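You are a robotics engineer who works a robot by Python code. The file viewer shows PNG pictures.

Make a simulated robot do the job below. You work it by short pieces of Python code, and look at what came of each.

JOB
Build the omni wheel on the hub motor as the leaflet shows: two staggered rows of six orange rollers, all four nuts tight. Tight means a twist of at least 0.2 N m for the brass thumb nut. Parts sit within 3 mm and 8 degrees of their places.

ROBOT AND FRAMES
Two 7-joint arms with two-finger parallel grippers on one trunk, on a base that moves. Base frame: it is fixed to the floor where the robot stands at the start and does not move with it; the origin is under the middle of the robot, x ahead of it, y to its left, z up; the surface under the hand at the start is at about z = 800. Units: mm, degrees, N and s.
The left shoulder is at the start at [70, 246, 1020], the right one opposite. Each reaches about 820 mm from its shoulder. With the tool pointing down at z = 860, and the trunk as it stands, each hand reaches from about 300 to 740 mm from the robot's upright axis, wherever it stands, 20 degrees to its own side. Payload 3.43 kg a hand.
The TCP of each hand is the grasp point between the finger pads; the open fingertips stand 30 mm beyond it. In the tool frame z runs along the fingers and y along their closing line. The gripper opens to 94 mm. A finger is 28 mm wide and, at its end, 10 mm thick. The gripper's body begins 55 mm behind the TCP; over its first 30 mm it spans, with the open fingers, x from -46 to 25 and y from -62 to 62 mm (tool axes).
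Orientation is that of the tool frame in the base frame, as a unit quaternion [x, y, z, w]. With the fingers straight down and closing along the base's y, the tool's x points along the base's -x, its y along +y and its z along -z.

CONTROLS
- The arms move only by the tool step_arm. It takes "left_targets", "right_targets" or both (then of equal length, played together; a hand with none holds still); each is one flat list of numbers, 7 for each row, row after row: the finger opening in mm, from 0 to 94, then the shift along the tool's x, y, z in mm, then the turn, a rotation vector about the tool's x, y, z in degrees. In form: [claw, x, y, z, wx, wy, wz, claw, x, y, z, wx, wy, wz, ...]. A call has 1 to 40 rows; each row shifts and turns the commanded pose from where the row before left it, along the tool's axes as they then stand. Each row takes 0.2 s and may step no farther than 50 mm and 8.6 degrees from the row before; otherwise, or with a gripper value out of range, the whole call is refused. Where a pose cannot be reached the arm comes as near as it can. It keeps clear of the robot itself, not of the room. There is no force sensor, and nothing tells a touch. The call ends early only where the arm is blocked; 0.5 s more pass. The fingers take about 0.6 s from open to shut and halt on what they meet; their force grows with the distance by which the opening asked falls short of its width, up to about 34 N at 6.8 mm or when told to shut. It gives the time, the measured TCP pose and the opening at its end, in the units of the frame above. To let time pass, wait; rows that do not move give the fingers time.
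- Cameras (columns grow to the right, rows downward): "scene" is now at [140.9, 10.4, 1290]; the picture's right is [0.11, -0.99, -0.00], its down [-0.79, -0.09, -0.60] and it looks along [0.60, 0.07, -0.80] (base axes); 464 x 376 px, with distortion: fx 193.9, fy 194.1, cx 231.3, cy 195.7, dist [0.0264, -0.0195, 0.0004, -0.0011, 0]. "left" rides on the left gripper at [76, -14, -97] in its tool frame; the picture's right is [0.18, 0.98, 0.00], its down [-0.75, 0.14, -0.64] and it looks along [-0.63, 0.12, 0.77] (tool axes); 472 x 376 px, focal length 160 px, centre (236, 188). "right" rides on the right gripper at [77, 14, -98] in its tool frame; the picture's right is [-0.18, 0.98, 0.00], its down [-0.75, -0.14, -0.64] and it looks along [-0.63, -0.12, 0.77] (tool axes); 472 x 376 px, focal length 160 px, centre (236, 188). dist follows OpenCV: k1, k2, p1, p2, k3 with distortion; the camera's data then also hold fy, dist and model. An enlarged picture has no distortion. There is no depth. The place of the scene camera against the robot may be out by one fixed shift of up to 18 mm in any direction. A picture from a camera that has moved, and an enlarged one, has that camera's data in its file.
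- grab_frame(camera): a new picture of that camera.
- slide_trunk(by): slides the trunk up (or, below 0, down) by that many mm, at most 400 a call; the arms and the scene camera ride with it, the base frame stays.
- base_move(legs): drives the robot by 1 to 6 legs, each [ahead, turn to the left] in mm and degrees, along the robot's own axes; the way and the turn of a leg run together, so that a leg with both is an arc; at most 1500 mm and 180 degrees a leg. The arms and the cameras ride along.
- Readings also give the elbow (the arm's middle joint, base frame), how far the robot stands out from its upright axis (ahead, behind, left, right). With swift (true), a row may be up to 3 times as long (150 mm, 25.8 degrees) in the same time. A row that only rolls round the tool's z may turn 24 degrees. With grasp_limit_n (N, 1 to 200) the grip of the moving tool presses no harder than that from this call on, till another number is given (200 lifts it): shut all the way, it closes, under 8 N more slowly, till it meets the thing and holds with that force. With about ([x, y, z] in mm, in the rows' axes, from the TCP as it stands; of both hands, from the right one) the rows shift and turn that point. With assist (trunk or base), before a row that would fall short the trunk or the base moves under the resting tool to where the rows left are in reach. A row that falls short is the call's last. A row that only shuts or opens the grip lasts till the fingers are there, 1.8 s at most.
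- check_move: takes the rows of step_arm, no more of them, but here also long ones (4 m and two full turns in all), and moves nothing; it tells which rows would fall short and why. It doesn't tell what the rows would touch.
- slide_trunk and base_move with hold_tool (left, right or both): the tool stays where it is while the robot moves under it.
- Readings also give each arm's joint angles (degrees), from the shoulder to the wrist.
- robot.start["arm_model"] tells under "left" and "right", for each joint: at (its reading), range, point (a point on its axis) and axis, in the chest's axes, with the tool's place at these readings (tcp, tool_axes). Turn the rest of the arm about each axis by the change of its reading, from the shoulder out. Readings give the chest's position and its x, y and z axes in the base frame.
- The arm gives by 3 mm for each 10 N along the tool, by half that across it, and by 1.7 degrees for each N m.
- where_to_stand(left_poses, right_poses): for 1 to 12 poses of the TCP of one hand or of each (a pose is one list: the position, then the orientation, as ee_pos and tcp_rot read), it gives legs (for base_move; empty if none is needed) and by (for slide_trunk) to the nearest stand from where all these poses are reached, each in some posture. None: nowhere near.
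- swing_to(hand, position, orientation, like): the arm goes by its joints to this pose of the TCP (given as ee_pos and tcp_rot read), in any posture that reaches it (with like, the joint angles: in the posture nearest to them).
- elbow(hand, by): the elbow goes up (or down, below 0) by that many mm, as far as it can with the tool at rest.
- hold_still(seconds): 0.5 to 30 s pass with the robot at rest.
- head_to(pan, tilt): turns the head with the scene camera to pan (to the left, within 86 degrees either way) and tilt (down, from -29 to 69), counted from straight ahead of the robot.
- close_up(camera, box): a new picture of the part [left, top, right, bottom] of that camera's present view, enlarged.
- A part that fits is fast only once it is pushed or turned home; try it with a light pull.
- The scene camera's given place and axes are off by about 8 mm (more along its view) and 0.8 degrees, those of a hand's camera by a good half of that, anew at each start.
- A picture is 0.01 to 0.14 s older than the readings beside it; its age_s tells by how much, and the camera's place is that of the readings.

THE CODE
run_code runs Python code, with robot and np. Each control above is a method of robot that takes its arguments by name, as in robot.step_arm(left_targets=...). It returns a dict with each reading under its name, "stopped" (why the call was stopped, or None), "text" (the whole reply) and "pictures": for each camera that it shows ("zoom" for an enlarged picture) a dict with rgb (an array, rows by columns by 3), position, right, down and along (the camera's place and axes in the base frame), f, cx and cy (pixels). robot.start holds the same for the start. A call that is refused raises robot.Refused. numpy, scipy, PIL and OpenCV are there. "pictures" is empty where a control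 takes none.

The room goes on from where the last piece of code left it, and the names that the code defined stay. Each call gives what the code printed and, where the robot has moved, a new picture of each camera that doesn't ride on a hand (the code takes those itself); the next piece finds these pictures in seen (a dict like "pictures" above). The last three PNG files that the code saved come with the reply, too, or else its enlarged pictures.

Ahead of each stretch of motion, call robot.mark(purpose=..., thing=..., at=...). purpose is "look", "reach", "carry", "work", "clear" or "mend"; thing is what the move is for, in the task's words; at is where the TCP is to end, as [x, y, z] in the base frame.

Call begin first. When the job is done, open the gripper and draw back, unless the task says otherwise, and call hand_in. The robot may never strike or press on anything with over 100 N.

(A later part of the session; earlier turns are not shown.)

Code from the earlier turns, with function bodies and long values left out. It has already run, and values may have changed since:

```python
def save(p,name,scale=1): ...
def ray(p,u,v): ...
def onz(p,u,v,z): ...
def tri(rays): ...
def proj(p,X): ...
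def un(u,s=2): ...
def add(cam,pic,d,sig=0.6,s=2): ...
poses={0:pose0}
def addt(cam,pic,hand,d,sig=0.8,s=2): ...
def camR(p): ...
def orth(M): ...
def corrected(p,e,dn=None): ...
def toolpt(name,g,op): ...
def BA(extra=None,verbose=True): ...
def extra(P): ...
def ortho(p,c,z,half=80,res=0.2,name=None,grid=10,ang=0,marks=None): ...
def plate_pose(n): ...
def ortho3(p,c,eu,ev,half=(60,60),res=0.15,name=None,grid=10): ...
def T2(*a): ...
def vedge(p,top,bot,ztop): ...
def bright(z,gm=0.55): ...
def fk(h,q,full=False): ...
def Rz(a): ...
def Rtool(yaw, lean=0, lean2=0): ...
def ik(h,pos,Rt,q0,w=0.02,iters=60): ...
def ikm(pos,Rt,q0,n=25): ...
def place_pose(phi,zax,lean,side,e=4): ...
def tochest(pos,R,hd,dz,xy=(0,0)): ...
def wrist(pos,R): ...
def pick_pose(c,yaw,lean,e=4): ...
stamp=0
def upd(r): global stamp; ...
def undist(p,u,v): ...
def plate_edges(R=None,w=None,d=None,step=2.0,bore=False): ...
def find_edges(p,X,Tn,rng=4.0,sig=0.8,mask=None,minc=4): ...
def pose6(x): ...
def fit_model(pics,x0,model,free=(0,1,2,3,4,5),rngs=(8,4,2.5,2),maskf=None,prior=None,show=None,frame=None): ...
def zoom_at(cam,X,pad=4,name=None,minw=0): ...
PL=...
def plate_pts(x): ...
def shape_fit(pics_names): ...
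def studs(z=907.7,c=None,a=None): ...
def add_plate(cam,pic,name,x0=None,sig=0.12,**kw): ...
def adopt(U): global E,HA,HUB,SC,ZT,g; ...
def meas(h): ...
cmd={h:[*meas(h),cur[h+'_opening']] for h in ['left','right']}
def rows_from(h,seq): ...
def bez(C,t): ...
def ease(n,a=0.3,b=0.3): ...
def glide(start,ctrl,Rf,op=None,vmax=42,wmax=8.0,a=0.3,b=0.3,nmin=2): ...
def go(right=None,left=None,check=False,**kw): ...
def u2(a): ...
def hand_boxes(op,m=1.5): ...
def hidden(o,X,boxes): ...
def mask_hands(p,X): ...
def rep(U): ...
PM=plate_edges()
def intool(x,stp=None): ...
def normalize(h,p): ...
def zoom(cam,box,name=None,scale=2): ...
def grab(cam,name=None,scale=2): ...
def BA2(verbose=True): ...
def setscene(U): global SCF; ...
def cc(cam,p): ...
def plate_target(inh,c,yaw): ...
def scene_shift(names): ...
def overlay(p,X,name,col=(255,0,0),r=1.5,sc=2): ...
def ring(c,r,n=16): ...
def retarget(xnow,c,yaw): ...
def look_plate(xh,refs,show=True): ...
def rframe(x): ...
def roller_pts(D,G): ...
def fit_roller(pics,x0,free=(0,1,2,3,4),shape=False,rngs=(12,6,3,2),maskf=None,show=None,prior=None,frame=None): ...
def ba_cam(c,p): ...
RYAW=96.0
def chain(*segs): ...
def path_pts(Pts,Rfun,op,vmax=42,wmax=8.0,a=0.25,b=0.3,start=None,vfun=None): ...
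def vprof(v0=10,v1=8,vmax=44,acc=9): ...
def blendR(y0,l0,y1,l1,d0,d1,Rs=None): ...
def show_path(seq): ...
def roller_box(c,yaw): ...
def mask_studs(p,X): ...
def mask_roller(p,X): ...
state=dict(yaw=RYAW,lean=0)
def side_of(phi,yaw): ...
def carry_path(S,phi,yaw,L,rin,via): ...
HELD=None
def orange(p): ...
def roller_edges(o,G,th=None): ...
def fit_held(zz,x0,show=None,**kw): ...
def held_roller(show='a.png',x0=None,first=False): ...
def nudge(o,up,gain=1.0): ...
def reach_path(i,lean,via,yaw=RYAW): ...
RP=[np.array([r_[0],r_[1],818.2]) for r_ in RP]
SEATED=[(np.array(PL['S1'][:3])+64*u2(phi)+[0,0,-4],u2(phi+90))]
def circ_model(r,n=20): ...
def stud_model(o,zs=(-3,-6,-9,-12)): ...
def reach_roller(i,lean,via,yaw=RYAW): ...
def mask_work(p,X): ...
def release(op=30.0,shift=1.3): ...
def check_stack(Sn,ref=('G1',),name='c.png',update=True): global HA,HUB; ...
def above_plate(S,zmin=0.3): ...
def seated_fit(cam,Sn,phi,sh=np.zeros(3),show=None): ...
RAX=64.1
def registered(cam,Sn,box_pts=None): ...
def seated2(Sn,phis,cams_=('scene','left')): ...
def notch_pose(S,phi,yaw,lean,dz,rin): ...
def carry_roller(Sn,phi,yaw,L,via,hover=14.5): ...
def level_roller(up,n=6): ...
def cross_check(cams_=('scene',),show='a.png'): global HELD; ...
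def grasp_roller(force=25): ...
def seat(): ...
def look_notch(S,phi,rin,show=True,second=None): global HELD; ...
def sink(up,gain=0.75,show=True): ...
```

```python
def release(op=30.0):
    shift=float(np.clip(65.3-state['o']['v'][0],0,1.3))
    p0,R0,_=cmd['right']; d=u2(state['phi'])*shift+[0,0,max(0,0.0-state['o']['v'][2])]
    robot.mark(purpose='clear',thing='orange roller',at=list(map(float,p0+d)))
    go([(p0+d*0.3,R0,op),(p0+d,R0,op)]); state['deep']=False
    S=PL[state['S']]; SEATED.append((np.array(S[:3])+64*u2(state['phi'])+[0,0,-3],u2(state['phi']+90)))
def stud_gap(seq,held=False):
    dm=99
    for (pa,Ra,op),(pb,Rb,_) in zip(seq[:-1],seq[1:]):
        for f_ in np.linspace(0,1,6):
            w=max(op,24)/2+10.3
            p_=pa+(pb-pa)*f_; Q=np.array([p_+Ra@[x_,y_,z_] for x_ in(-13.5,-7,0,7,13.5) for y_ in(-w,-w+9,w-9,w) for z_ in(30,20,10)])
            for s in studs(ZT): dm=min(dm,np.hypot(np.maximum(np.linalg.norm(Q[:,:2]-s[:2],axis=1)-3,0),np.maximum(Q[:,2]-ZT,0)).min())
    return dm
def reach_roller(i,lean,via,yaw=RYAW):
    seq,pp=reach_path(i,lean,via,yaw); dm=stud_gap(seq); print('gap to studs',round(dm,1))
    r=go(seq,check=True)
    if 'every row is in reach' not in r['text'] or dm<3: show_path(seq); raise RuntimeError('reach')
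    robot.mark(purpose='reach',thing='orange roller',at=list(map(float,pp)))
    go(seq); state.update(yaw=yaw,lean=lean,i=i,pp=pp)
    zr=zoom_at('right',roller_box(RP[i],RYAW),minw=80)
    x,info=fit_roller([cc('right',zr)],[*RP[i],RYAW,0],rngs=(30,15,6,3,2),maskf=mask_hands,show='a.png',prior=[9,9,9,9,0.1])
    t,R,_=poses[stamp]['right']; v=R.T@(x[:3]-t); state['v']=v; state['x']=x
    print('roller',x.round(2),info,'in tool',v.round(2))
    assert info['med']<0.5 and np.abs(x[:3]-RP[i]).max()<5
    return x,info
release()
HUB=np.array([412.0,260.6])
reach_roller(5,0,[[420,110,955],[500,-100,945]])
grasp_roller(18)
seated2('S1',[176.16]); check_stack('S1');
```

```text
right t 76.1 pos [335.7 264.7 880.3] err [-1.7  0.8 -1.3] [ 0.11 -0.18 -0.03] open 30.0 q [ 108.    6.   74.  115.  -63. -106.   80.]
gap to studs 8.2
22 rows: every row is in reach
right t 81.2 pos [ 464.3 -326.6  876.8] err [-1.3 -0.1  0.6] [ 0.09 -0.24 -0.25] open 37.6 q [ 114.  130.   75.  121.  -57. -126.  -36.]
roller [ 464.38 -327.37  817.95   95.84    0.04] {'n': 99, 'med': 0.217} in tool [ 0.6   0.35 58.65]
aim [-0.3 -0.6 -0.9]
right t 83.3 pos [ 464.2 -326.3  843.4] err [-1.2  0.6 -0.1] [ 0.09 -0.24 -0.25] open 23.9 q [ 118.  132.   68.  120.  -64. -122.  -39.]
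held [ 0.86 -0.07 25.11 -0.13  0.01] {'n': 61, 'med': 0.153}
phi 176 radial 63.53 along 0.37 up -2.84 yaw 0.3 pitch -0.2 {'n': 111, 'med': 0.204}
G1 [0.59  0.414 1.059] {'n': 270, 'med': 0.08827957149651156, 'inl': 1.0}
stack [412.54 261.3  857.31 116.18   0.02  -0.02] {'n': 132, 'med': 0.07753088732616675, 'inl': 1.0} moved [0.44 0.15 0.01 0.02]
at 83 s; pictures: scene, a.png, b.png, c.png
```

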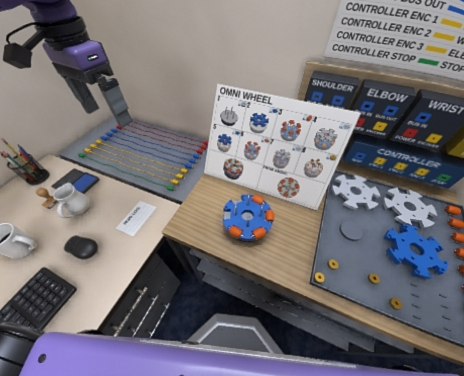

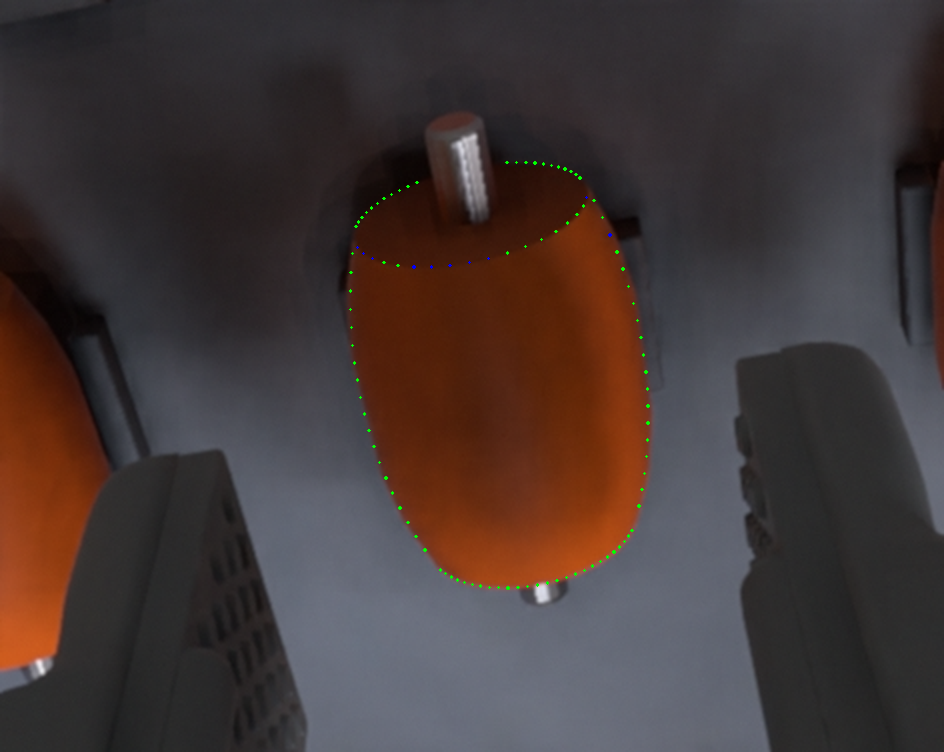

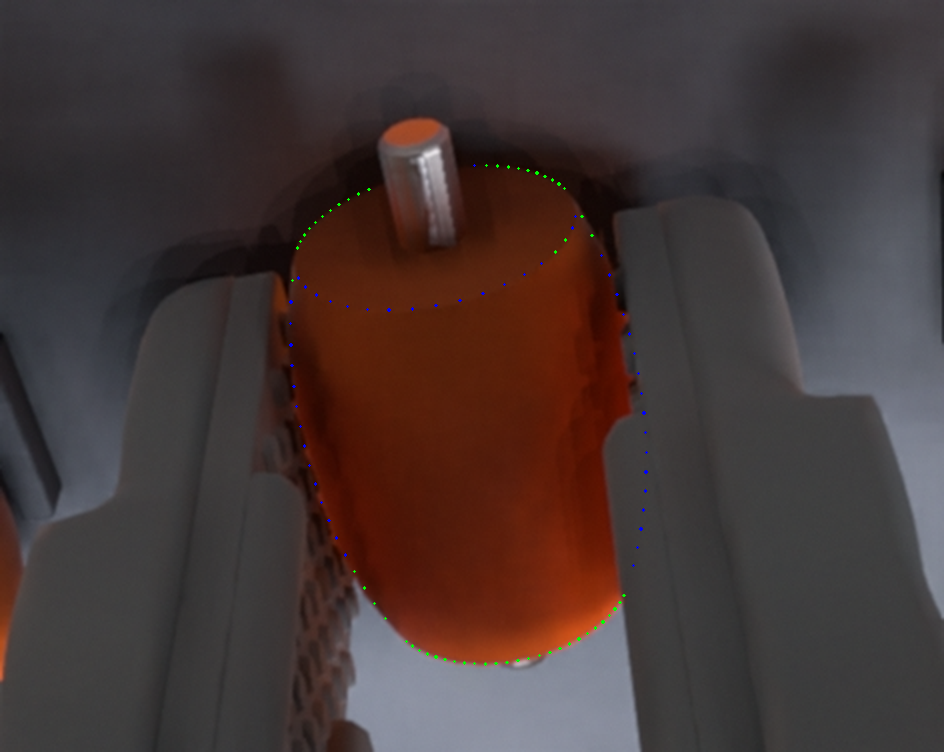

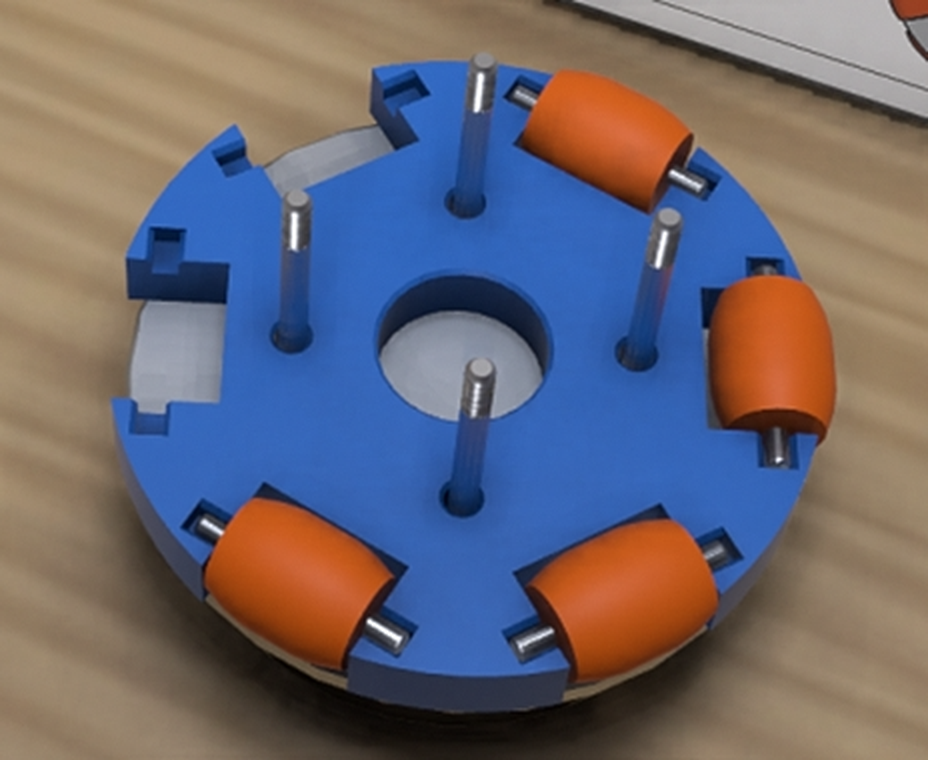

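```python
PL['S1']=[412.4,261.25,857.3,116.17,0,0]; HUB=np.array([412.2,260.7])
o=carry_roller('S1',56.17,146.17,22,lambda ph:[[505,-100,950],[480,220,968],ph+[4,-6,58]])
ok=seat()
```

```text
least gap to a stud 7.2
22 rows: every row is in reach
right t 88.2 pos [450.8 323.8 895.8] err [-1.8  1.1  0.7] [ 0.08 -0.36 -0.24] open 23.9 q [  94.   -4.   81.   54.  -23. -132.  -15.]
roller in tool [ 0.82 -0.03 25.12  0.18  0.54] {'n': 63, 'med': 0.195} | plate [410.24 259.99 856.96 116.33  -0.01   0.36] 65 0.11
roller in notch: radial 66.42 along -0.27 up 16.06 | yaw -0.40 pitch -1.22
right t 89.1 pos [452.1 323.1 891.6] err [0.8 1.8 1. ] [ 0.2  -0.28 -0.3 ] open 23.9 q [  94.   -4.   81.   55.  -24. -131.  -15.]
roller in tool [ 0.74 -0.04 25.2   0.18  0.51] {'n': 63, 'med': 0.199} | plate [410.64 261.42 857.39 116.23   0.01   0.39] 59 0.11
roller in notch: radial 65.26 along -0.89 up 10.42 | yaw -0.42 pitch -1.09
right t 90.3 pos [450.3 320.6 879.1] err [ 0.1 -0.3 -1. ] [ 0.2  -0.28 -0.3 ] open 23.9 q [  92.   -4.   81.   55.  -26. -130.  -15.]
roller in tool [ 0.74 -0.1  25.2  -0.18  0.23] {'n': 46, 'med': 0.273} | plate [413.37 261.91 852.77 116.23  -4.21   3.32] 48 0.54
roller in notch: radial 60.57 along 0.67 up 10.38 | yaw -0.24 pitch -0.75
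CHECK
at 90 s; pictures: scene, a.png, b.png
```

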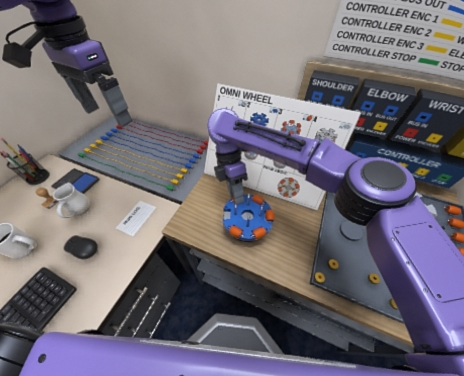

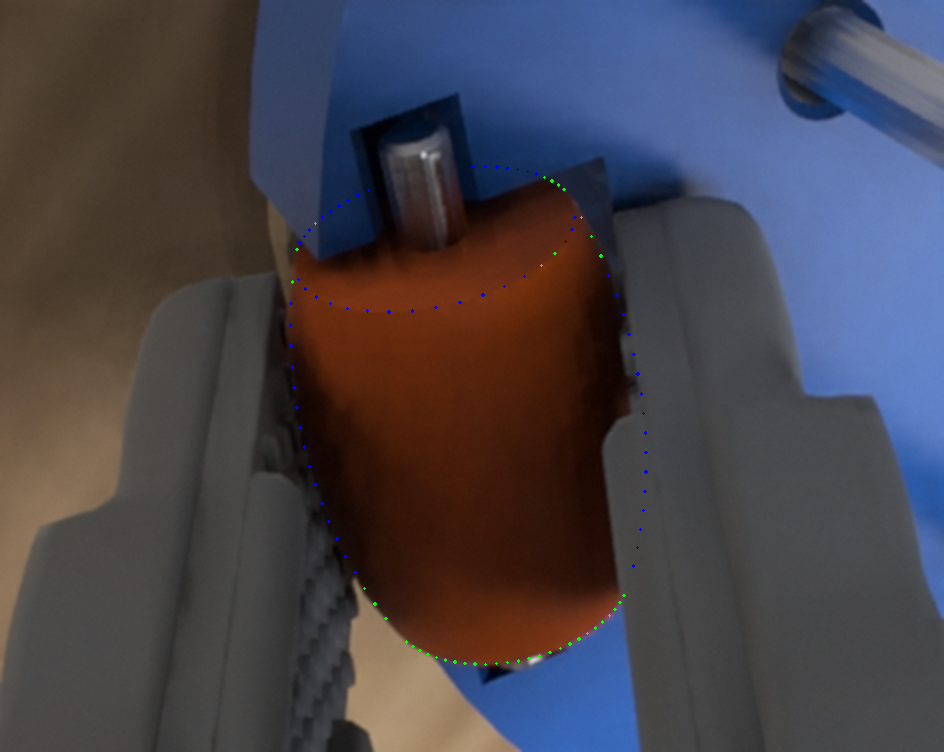

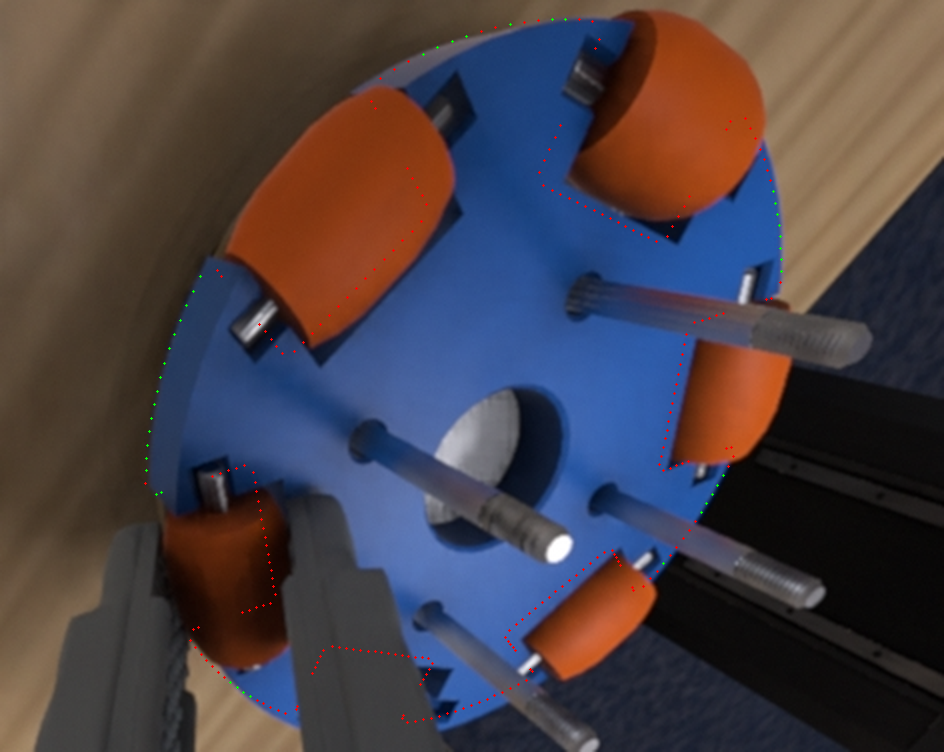

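```python
def blue_edges():
    X,T=list(PM[0]),list(PM[1])
    for k in range(6):
        M=Rz(60*k)
        for s in(-1,1):
            for r_ in (61.5,63.2,64.8,66.5): X.append(M@[r_,s*25.3,0]); T.append(M@[1,0,0])
    return np.array(X),np.array(T)
PB=blue_edges()
def mask_work(p,X):
    ok=mask_studs(p,X); o=p['position']; D=X-o; Dn=D/np.linalg.norm(D,axis=1)[:,None]
    for c0,a in SEATED+([HELD] if HELD is not None else []):
        ts=np.linspace(-40,0,41); Q=X[:,None,:]+ts[None,:,None]*Dn[:,None,:]-c0
        s=Q@a; r=np.linalg.norm(Q-s[...,None]*a,axis=-1)
        ok&=~(((np.abs(s)<17.8)&(r<15.2-2.8*(s/16)**2))|((np.abs(s)<24.3)&(r<3.2))).any(1)
    for c0,a in SEATED:
        d=X-c0; n=np.array([-a[1],a[0],0]); ok&=~((np.abs(d@a)<11)&(np.abs(d@n)<16)&(np.abs(d[:,2])<20))
    return ok
def look_notch(S,phi,rin,show=True):
    global HELD
    z=zoom('right',[200,133,280,197]); deep=state.get('deep',False)
    xr,info=fit_held(z,rin,'a.png' if show else None,prior=[5,0.1,0.05 if deep else 2,0.5,0.3],rngs=(8,4,3,2))
    moved=np.abs(xr-rin); steady=info['n']>=(30 if deep else 40) and info['med']<0.5 and moved[0]<1.5 and moved[2]<2.5 and moved[4]<3
    if not steady: print('ROLLER MOVED IN GRIP',xr-rin,info)
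    else: state['rin']=xr
    t,R,_=poses[stamp]['right']; cr,Rr=rframe(xr); cw=t+R@cr; aw=R@Rr[:,0]; HELD=(cw,aw)
    zp=zoom_at('right',plate_pts(S)); xp,ip=fit_model([cc('right',zp)],S,PB,maskf=mask_work,rngs=(8,5,3,2,1.5),show='b.png' if show else None,prior=[9,9,9,.1,.03,.03]); HELD=None
    c,Rp=pose6(xp); N=Rp@Rz(phi-S[3]); v=N.T@(cw-c); a=N.T@aw; a*=np.sign(a[1])
    print('roller in tool',xr.round(2),info,'| plate',xp.round(2),ip['n'],round(ip['med'],2))
    print('roller in notch: radial %.2f along %.2f up %.2f | yaw %.2f pitch %.2f'%(v[0],v[1],v[2],-np.degrees(a[0]),np.degrees(a[2])))
    return dict(v=v,a=a,N=N,xr=xr,xp=xp,cw=cw,zp=zp,ok=ip['med']<0.3 and ip['n']>45 and np.abs(xp[4:]).max()<1,steady=steady)
state['o']=look_notch(PL['S1'],state['phi'],state['rin'])
```

```text
roller in tool [ 0.75 -0.11 25.19 -0.21  0.2 ] {'n': 46, 'med': 0.184} | plate [411.18 259.99 856.91 116.17   0.04   0.28] 128 0.18
roller in notch: radial 64.10 along -0.08 up 0.70 | yaw -0.12 pitch -0.56
at 90 s; pictures: a.png, b.png
```

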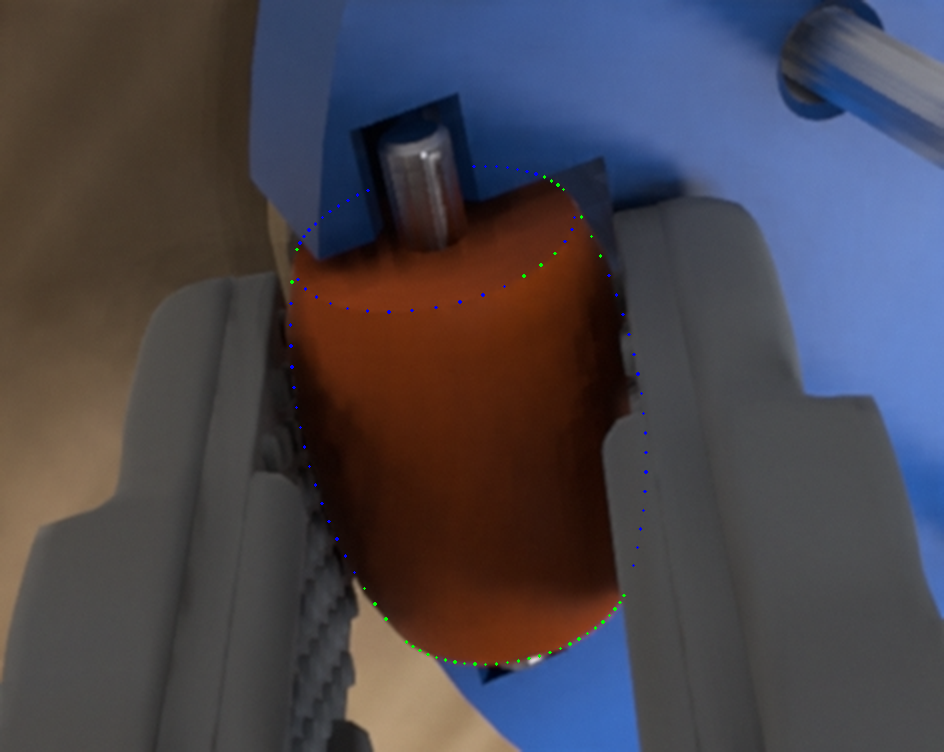

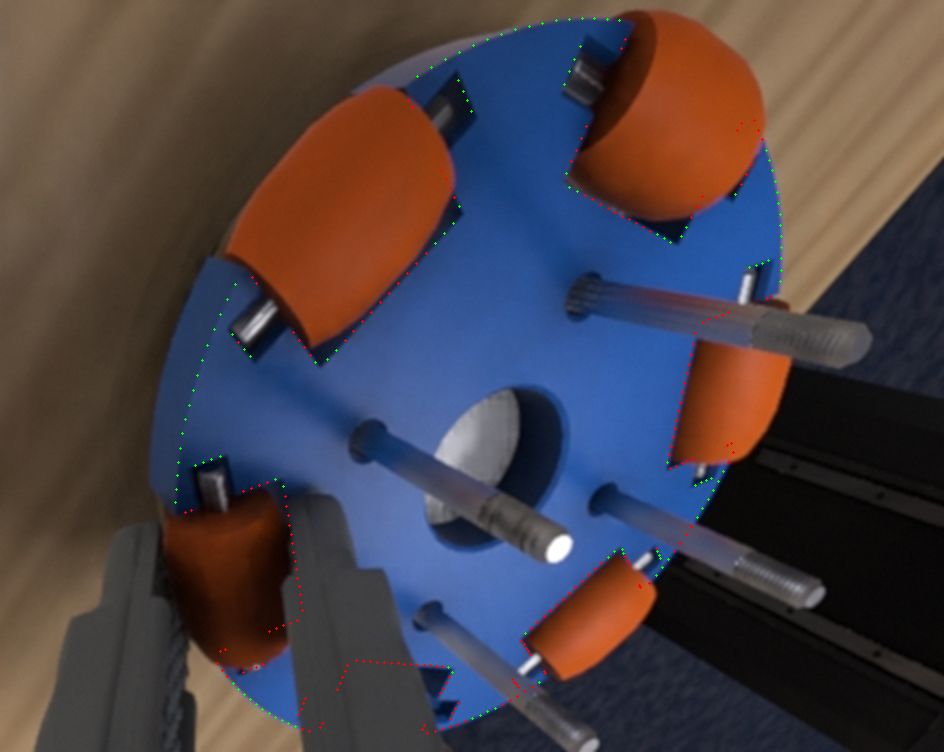

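```python
state['o']['v'][2]-=0.9   # deep grip: rise a little as the fingers open
release()
reach_roller(2,0,[[480,220,972],[505,-100,950]])
grasp_roller(18)
seated2('S1',[56.17]); check_stack('S1');
```

```text
right t 91.3 pos [450.7 322.9 880.5] err [-0.1  1.   0.2] [ 0.09 -0.25 -0.3 ] open 29.6 q [  92.   -4.   81.   54.  -26. -131.  -15.]
gap to studs 8.1
23 rows: every row is in reach
right t 96.3 pos [ 410.5 -328.6  876.3] err [-3.5  1.9  0.1] [ 0.18 -0.32  0.  ] open 37.9 q [ 116.  142.   77.  129.  -55. -132.  -36.]
roller [ 413.16 -331.65  818.12   95.87    0.1 ] {'n': 98, 'med': 0.212} in tool [ 3.09 -1.35 58.05]
aim [ 1.7 -2.9 -0.3]
right t 98.6 pos [ 413.3 -331.   843. ] err [-1.9  1.6 -1. ] [ 0.18 -0.32  0.  ] open 24.2 q [ 116.  143.   72.  128.  -63. -126.  -41.]
held [ 0.73 -0.12 23.82 -0.31 -0.  ] {'n': 62, 'med': 0.128}
phi 56 radial 64.33 along -0.03 up -2.90 yaw -0.3 pitch 0.5 {'n': 107, 'med': 0.153}
G1 [0.658 0.396 0.248] {'n': 270, 'med': 0.0912473525774834, 'inl': 1.0}
stack [412.68 261.56 857.25 116.17   0.02  -0.05] {'n': 153, 'med': 0.0798686596379704, 'inl': 1.0} moved [ 0.28  0.31 -0.05  0.  ]
at 99 s; pictures: scene, a.png, b.png, c.png
```

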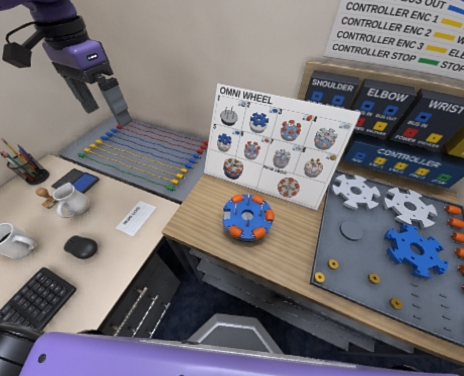

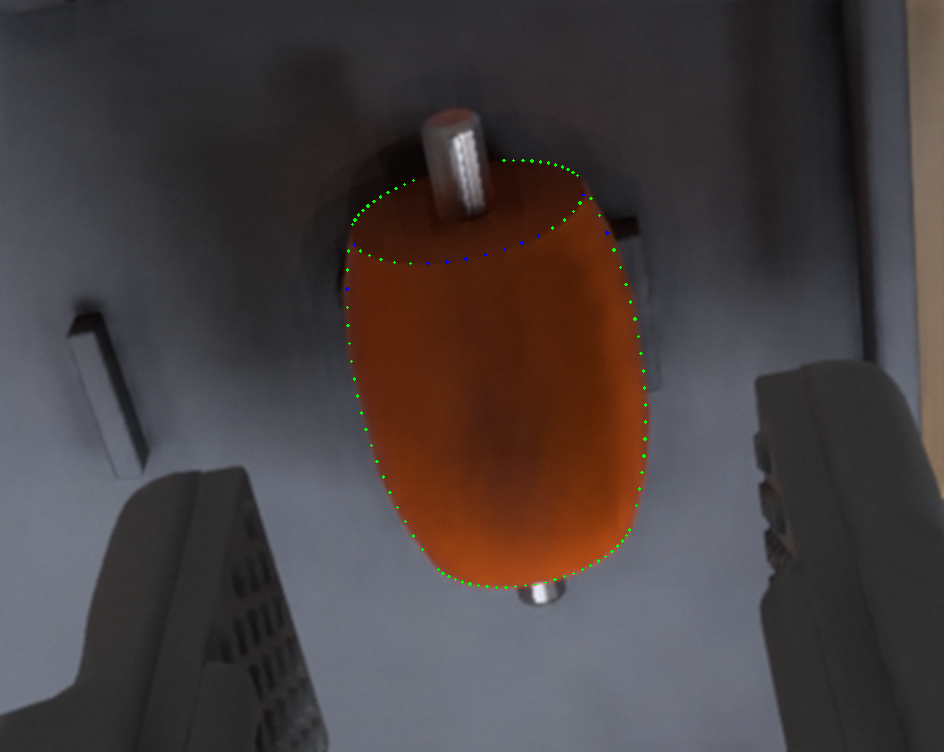

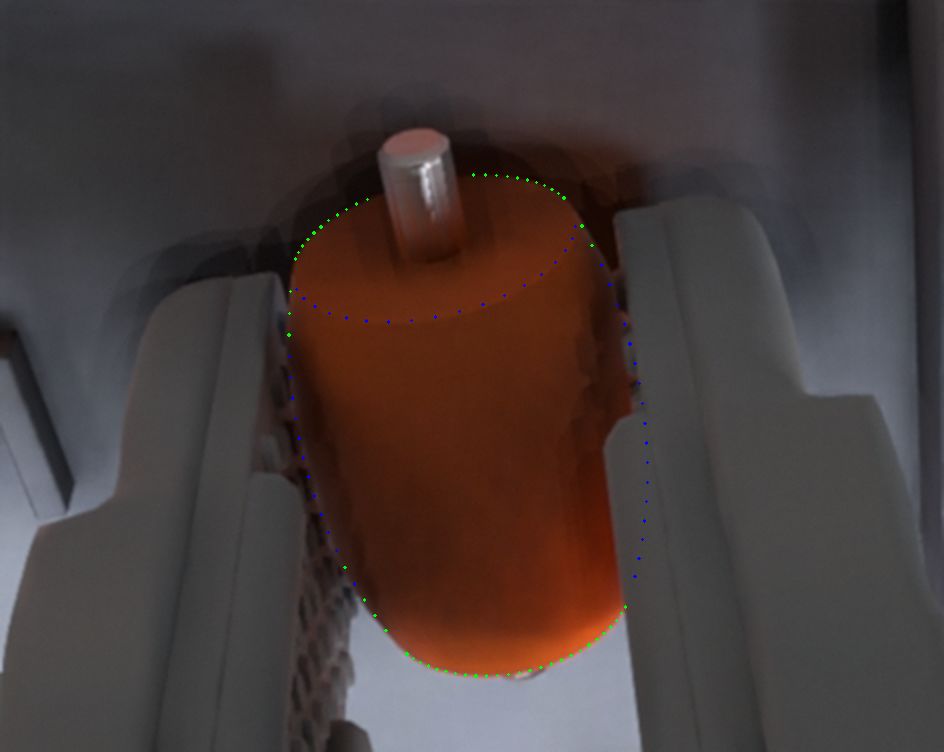

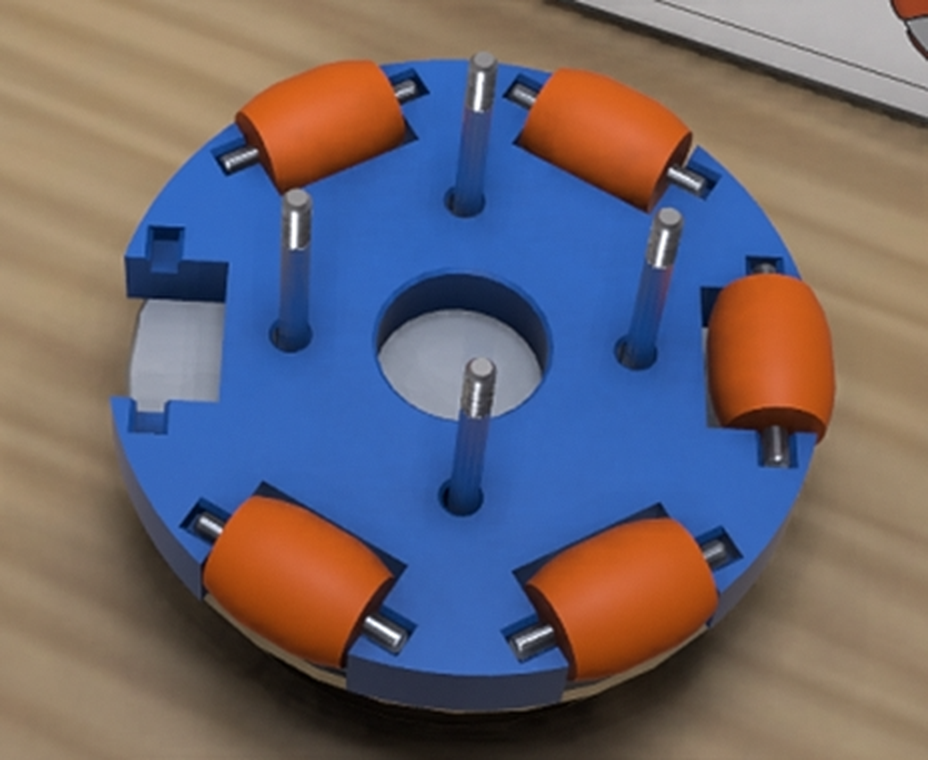

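```python
def seat():
    o=state['o']
    if not(o['ok'] and o['steady']): print('HOLD'); return False
    v=o['v']
    if abs(v[1])>1.2 or abs(v[0]-RAX)>1.6:
        o=sink(11.5,gain=0.8,show=False); v=o['v']
        if abs(v[1])>1.5 or abs(v[0]-RAX)>1.8 or not o['ok']: print('HOLD 2'); return False
    th=np.radians(abs(state['lean'])); fh=12*np.sin(th)-(30-state['rin'][2])*np.cos(th); state['upmin']=max(0,0.8-fh)
    o=sink(state['upmin'],gain=0.8); v=o['v']
    good=o['ok'] and o['steady'] and abs(v[1])<1.3 and abs(v[0]-64)<1.3 and v[2]<state['upmin']+1.3
    print('good' if good else 'CHECK'); return good
def release(op=30.0):
    shift=float(np.clip(65.3-state['o']['v'][0],0,1.3))
    p0,R0,_=cmd['right']; d=u2(state['phi'])*shift+[0,0,max(0,state['upmin']+0.3-state['o']['v'][2])]
    robot.mark(purpose='clear',thing='orange roller',at=list(map(float,p0+d)))
    go([(p0+d*0.3,R0,op),(p0+d,R0,op)]); state['deep']=False
    S=PL[state['S']]; SEATED.append((np.array(S[:3])+64*u2(state['phi'])+[0,0,-3],u2(state['phi']+90)))
PL['S1']=[412.2,261.2,857.3,116.17,0,0]
o=carry_roller('S1',116.17,26.17,28,lambda ph:[[500,-100,950],[430,200,975],ph+[0,4,70]])
ok=seat()
```

```text
least gap to a stud 3.4
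23 rows: every row is in reach
right t 103.7 pos [379.5 330.1 892.1] err [-0.1  0.9 -0.7] [-0.15 -0.12  0.04] open 24.2 q [ 106.  -14.   69.   70.  -29. -125.  120.]
roller in tool [ 1.15 -0.15 22.84 -0.66  1.23] {'n': 60, 'med': 0.185} | plate [412.17 260.02 857.37 116.14  -0.01  -0.04] 115 0.18
roller in notch: radial 67.45 along -0.41 up 14.57 | yaw -0.15 pitch 1.25
right t 104.4 pos [379.5 327.  890.3] err [-1.   0.4  0.6] [-0.15 -0.12  0.04] open 24.2 q [ 106.  -13.   69.   71.  -30. -125.  120.]
roller in tool [ 1.17 -0.15 22.79 -0.59  1.15] {'n': 60, 'med': 0.175} | plate [411.8  260.46 857.46 116.12  -0.13  -0.02] 119 0.19
roller in notch: radial 64.30 along -0.56 up 12.41 | yaw -0.12 pitch 1.11
right t 105.6 pos [381.  327.7 879.3] err [0.8 1.4 0.5] [-0.15 -0.12  0.04] open 24.2 q [ 103.  -13.   69.   71.  -32. -124.  121.]
roller in tool [ 1.2  -0.12 22.76 -0.58  0.8 ] {'n': 54, 'med': 0.224} | plate [411.87 261.01 857.42 116.05  -0.1    0.02] 117 0.18
roller in notch: radial 63.56 along -0.49 up 1.80 | yaw 0.05 pitch 0.79
good
at 106 s; pictures: scene, a.png, b.png
```

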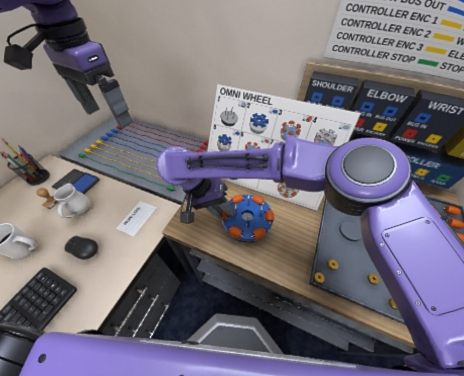

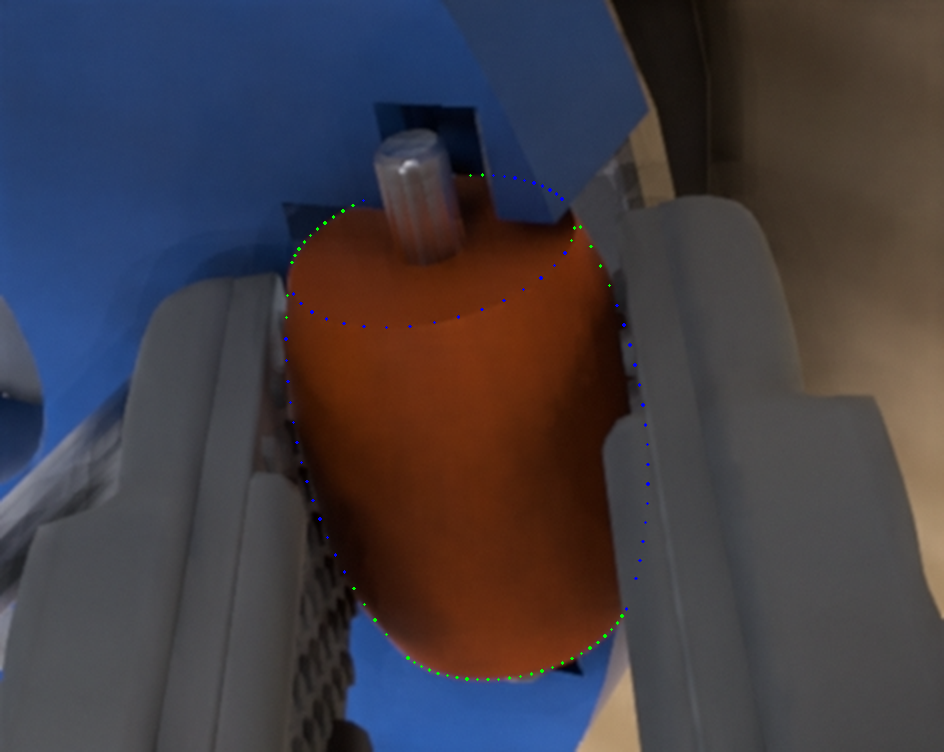

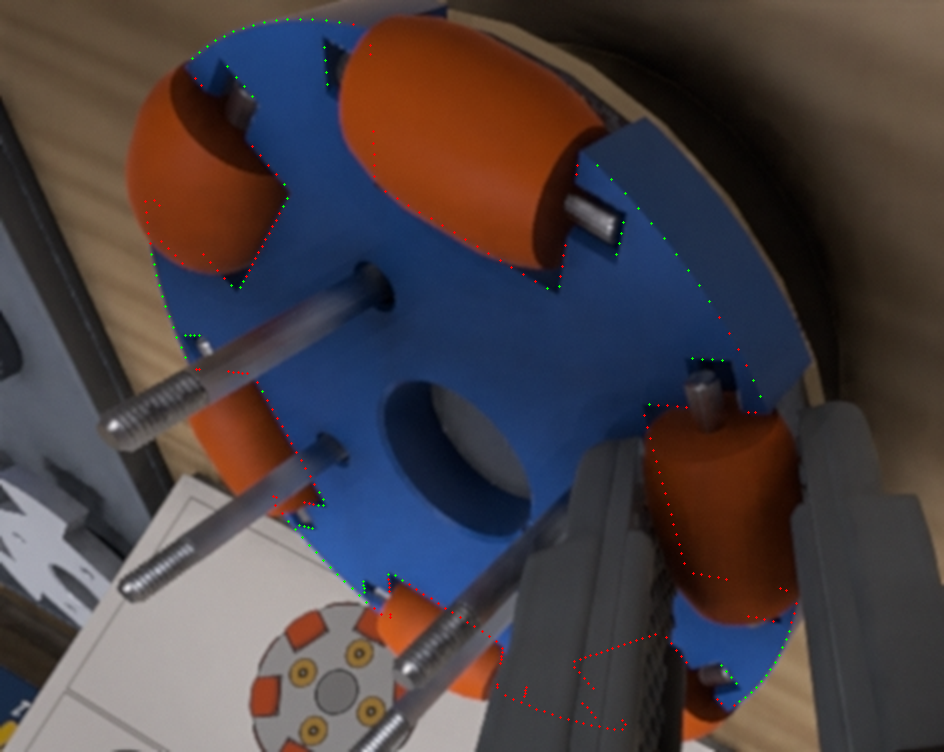

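```python
p0,R0,_=cmd['right']; d=u2(state['phi'])*1.6
robot.mark(purpose='clear',thing='orange roller',at=list(map(float,p0+d)))
go([(p0+d*0.4,R0,28.6),(p0+d,R0,28.6)]); state['deep']=False
S=PL['S1']; SEATED.append((np.array(S[:3])+64*u2(state['phi'])+[0,0,-3],u2(state['phi']+90)))
zoom('right',[200,133,280,197],'a.png')
check_stack('S1',ref=('B2',)); zoom_at('left',plate_pts(PL['S1']),name='b.png');
```

```text
right t 106.6 pos [379.7 328.  878.3] err [ 0.2  0.3 -0.5] [-0.04 -0.1   0.04] open 28.8 q [ 103.  -14.   69.   71.  -32. -124.  120.]
B2 [ 43.054 -25.866 -48.322] {'n': 22, 'med': 0.4631374796057762, 'inl': 0.5909090909090909}
stack [409.24 257.39 864.61 115.98   1.46   4.32] {'n': 24, 'med': 0.30521156310740394, 'inl': 0.625} moved [-2.96 -3.81  7.31 -0.19]
at 107 s; pictures: scene, a.png, c.png, b.png
```

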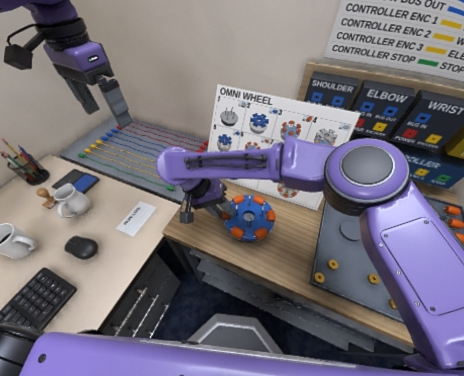

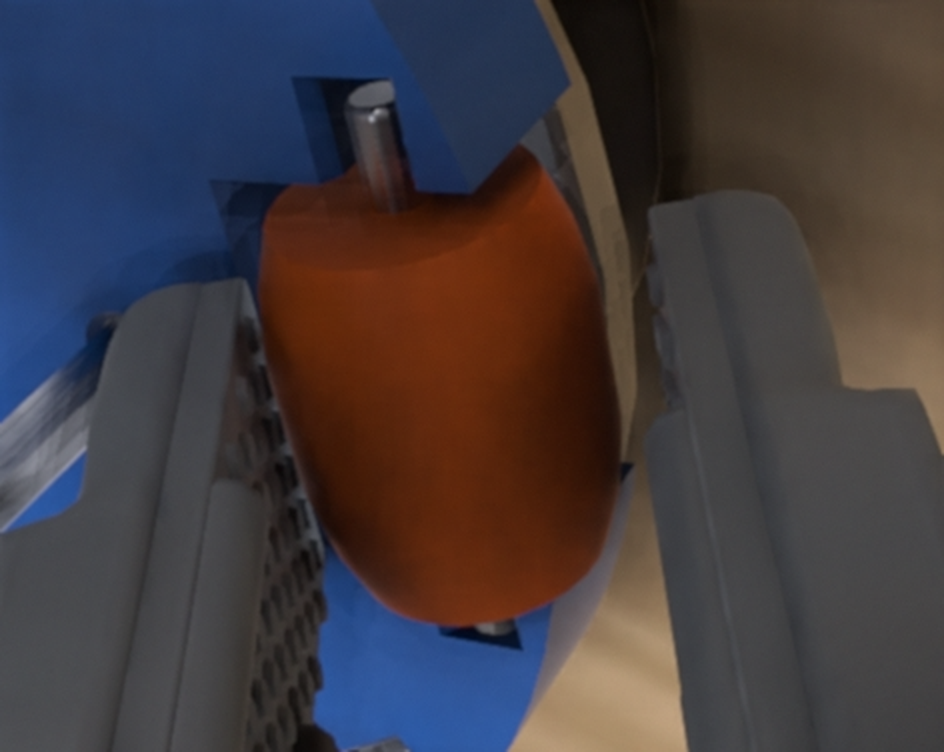

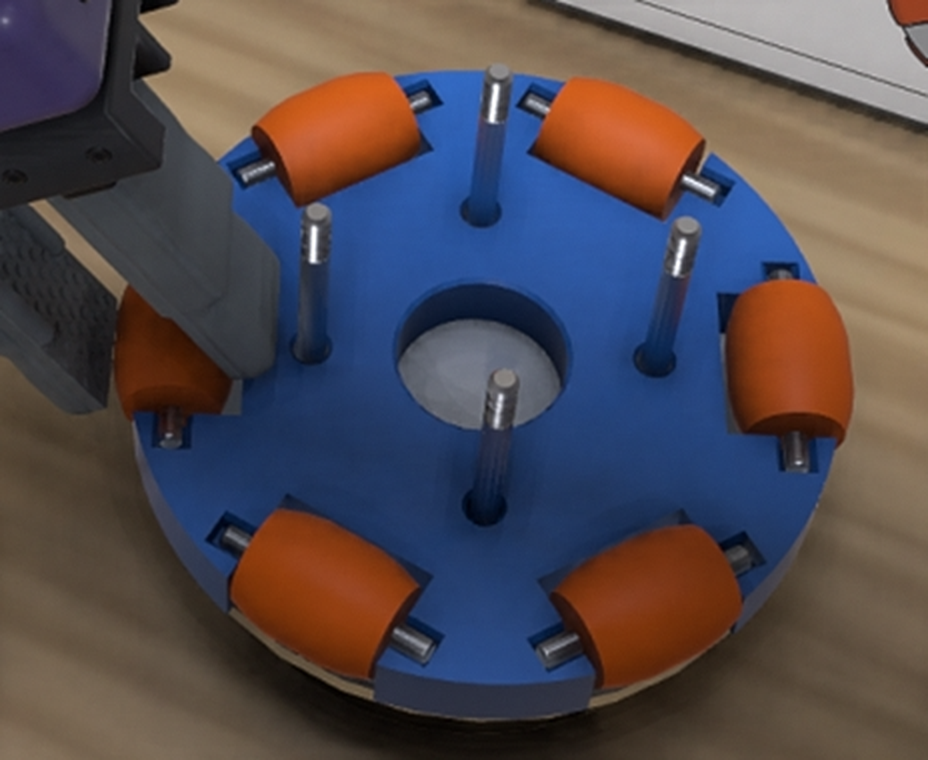

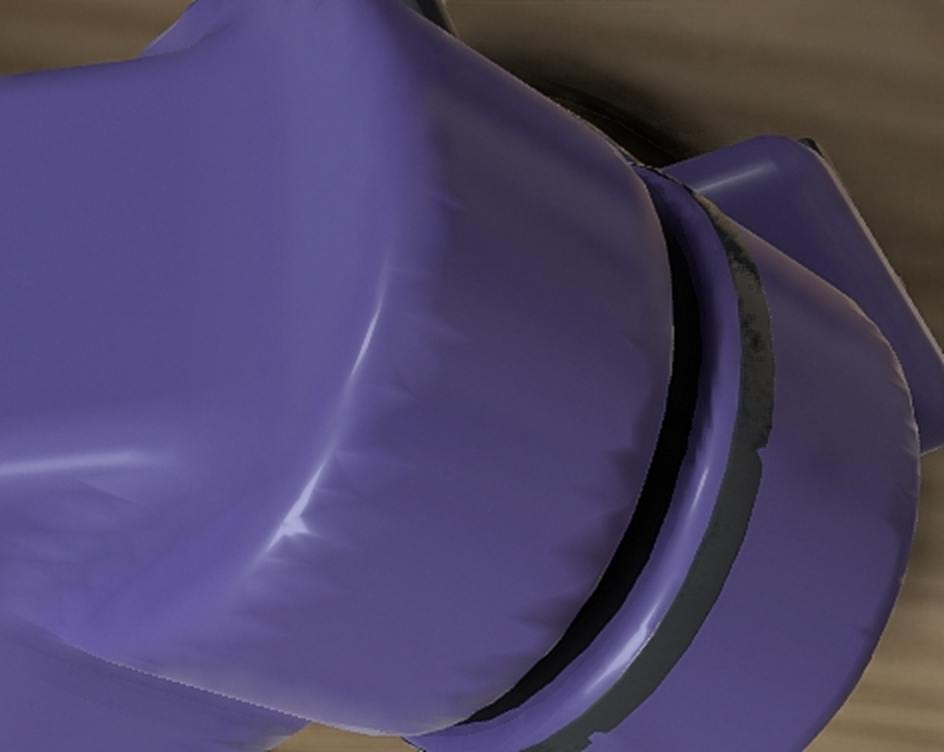

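```python
LQ=np.array([[521.6,493,807],[568,81,807],[715,97,1065],[667.5,506,1066]])
def leaf_gap(X):
    """distance of points to the leaflet and the wedge under it"""
    e1=LQ[1]-LQ[0]; e1/=np.linalg.norm(e1); e2=LQ[2]-LQ[1]; e2-=e1*(e1@e2); e2/=np.linalg.norm(e2); n=np.cross(e1,e2); n*=np.sign(n[2])
    d=X-LQ[0]; a=d@e1; c=d@n
    g1=np.maximum(np.maximum(-a,a-414.6),0); g2=np.maximum(c,0); g3=np.maximum(X[:,2]-1066,0)
    return np.sqrt(g1**2+g2**2+g3**2).min()
def panel_gap(X):
    d=(np.array([820.4,-222,0])-X)@np.array([0.994,0.108,0]); s=np.maximum(-272-X[:,1]+0.108*(X[:,0]-826)*1,0)
    return np.hypot(np.maximum(d,0),s).min()
def hand_pts(op):
    w=op/2+16
    Q=[[x,y,z] for x in(-14,14) for y in(-w,w) for z in(30,0,-50)]+[[x,y,z] for x in(-46,25) for y in(-max(w,52),max(w,52)) for z in(-55,-85,-115)]+[[x,y,z] for x in(55,105) for y in(-10,38) for z in(-78,-130)]+[[55*np.cos(a),55*np.sin(a),z] for a in np.arange(8)*np.pi/4 for z in(-140,-190,-230)]
    return np.array(Q,float)
def room_gap(seq,extra=None):
    a=b=999
    for p,R,op in seq:
        Q=hand_pts(max(op,26) if extra is None else 64)
        if extra is not None: Q=np.r_[Q,extra]
        X=p+Q@R.T; a=min(a,leaf_gap(X)); b=min(b,panel_gap(X))
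    return round(a,1),round(b,1)
def reach_plate(n,ang,rad,op,ztool,via,yaw):
    x=PL[n]; pg=np.array(x[:3])+rad*u2(ang)+[0,0,ztool]; ph=pg+[0,0,30]; p0,R0,o0=cmd['right']
    back=-R0[:,2]*0.6+np.array([0,0,0.4])
    pts=[p0+back*25,p0+back*65+[0,0,35]]+via+[ph+[0,0,45],ph+[0,0,12],ph]
    seq=path_pts(pts,blendR(state['yaw'],state['lean'],yaw,0,45,30),lambda l:o0 if l<90 else op,vfun=vprof(v0=8,v1=4,acc=8))
    dm=stud_gap(seq); gp=room_gap(seq); print('gaps: studs',round(dm,1),'leaflet, panel',gp)
    r=go(seq,check=True)
    if 'every row is in reach' not in r['text'] or dm<1 or min(gp)<15: show_path(seq); raise RuntimeError('reach')
    robot.mark(purpose='reach',thing='grey plate' if n[0]=='G' else 'blue plate',at=list(map(float,pg)))
    go(seq); state.update(yaw=yaw,lean=0,pp=pg,plate=n,op=op,want=np.array([0,0,ztool])+Rtool(yaw).T@(-rad*u2(ang)))
    z=zoom_at('right',plate_pts(x)); xf,info=fit_model([cc('right',z)],x,PM,maskf=mask_hands,rngs=(10,5,3,2),show='a.png'); ih=intool(xf); state['v']=ih[0]
    print(xf.round(2),info,'in tool',ih[0].round(2),'want',state['want'].round(2)); state['z']=z
HUB=HUB+4.3*u2(296)
reach_plate('G1',PL['G1'][3]+30,43.3,72,20.7,[[430,200,980],[520,-5,965]],PL['G1'][3]+30-90)
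PL['S1'][0]+=4.3*u2(296)[0]; PL['S1'][1]+=4.3*u2(296)[1]
SEATED=[(np.array(PL['S1'][:3])+64*u2(a)+[0,0,-3],u2(a+90)) for a in PL['S1'][3]+60*np.arange(6)]
check_stack('S1',ref=('B2',));
```

```text
Traceback (most recent call last):
  File "code74", line 35, in <module>
    HUB=HUB+4.3*u2(296)
        ~~~^~~~~~~~~~~~
ValueError: operands could not be broadcast together with shapes (2,) (3,)
at 107 s; pictures: none, as the robot has not moved
```

```python
HUB=HUB+4.3*u2(296)[:2]
reach_plate('G1',PL['G1'][3]+30,43.3,72,20.7,[[430,200,980],[520,-5,965]],PL['G1'][3]+30-90)
PL['S1'][0]+=4.3*u2(296)[0]; PL['S1'][1]+=4.3*u2(296)[1]
SEATED=[(np.array(PL['S1'][:3])+64*u2(a)+[0,0,-3],u2(a+90)) for a in PL['S1'][3]+60*np.arange(6)]
check_stack('S1',ref=());
```

```text
gaps: studs 7.3 leaflet, panel (np.float64(50.7), np.float64(82.7))
19 rows: every row is in reach
right t 110.9 pos [653.7  -6.4 876.9] err [-0.8 -1.6 -0. ] [ 0.07 -0.41 -0.29] open 71.5 q [  76.   59.  106.   89.  -59. -115.    4.]
[697.08  -7.97 826.4  146.79   0.01  -0.07] {'n': 225, 'med': 0.09055363094722113, 'inl': 1.0} in tool [ -0.09 -42.95  50.89] want [  0.  -43.3  20.7]
stack [413.15 257.49 857.24 117.17  -0.    -0.01] {'n': 139, 'med': 0.06732446535324976, 'inl': 1.0} moved [-0.94  0.16 -0.06  1.  ]
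at 111 s; pictures: scene, a.png, c.png
```

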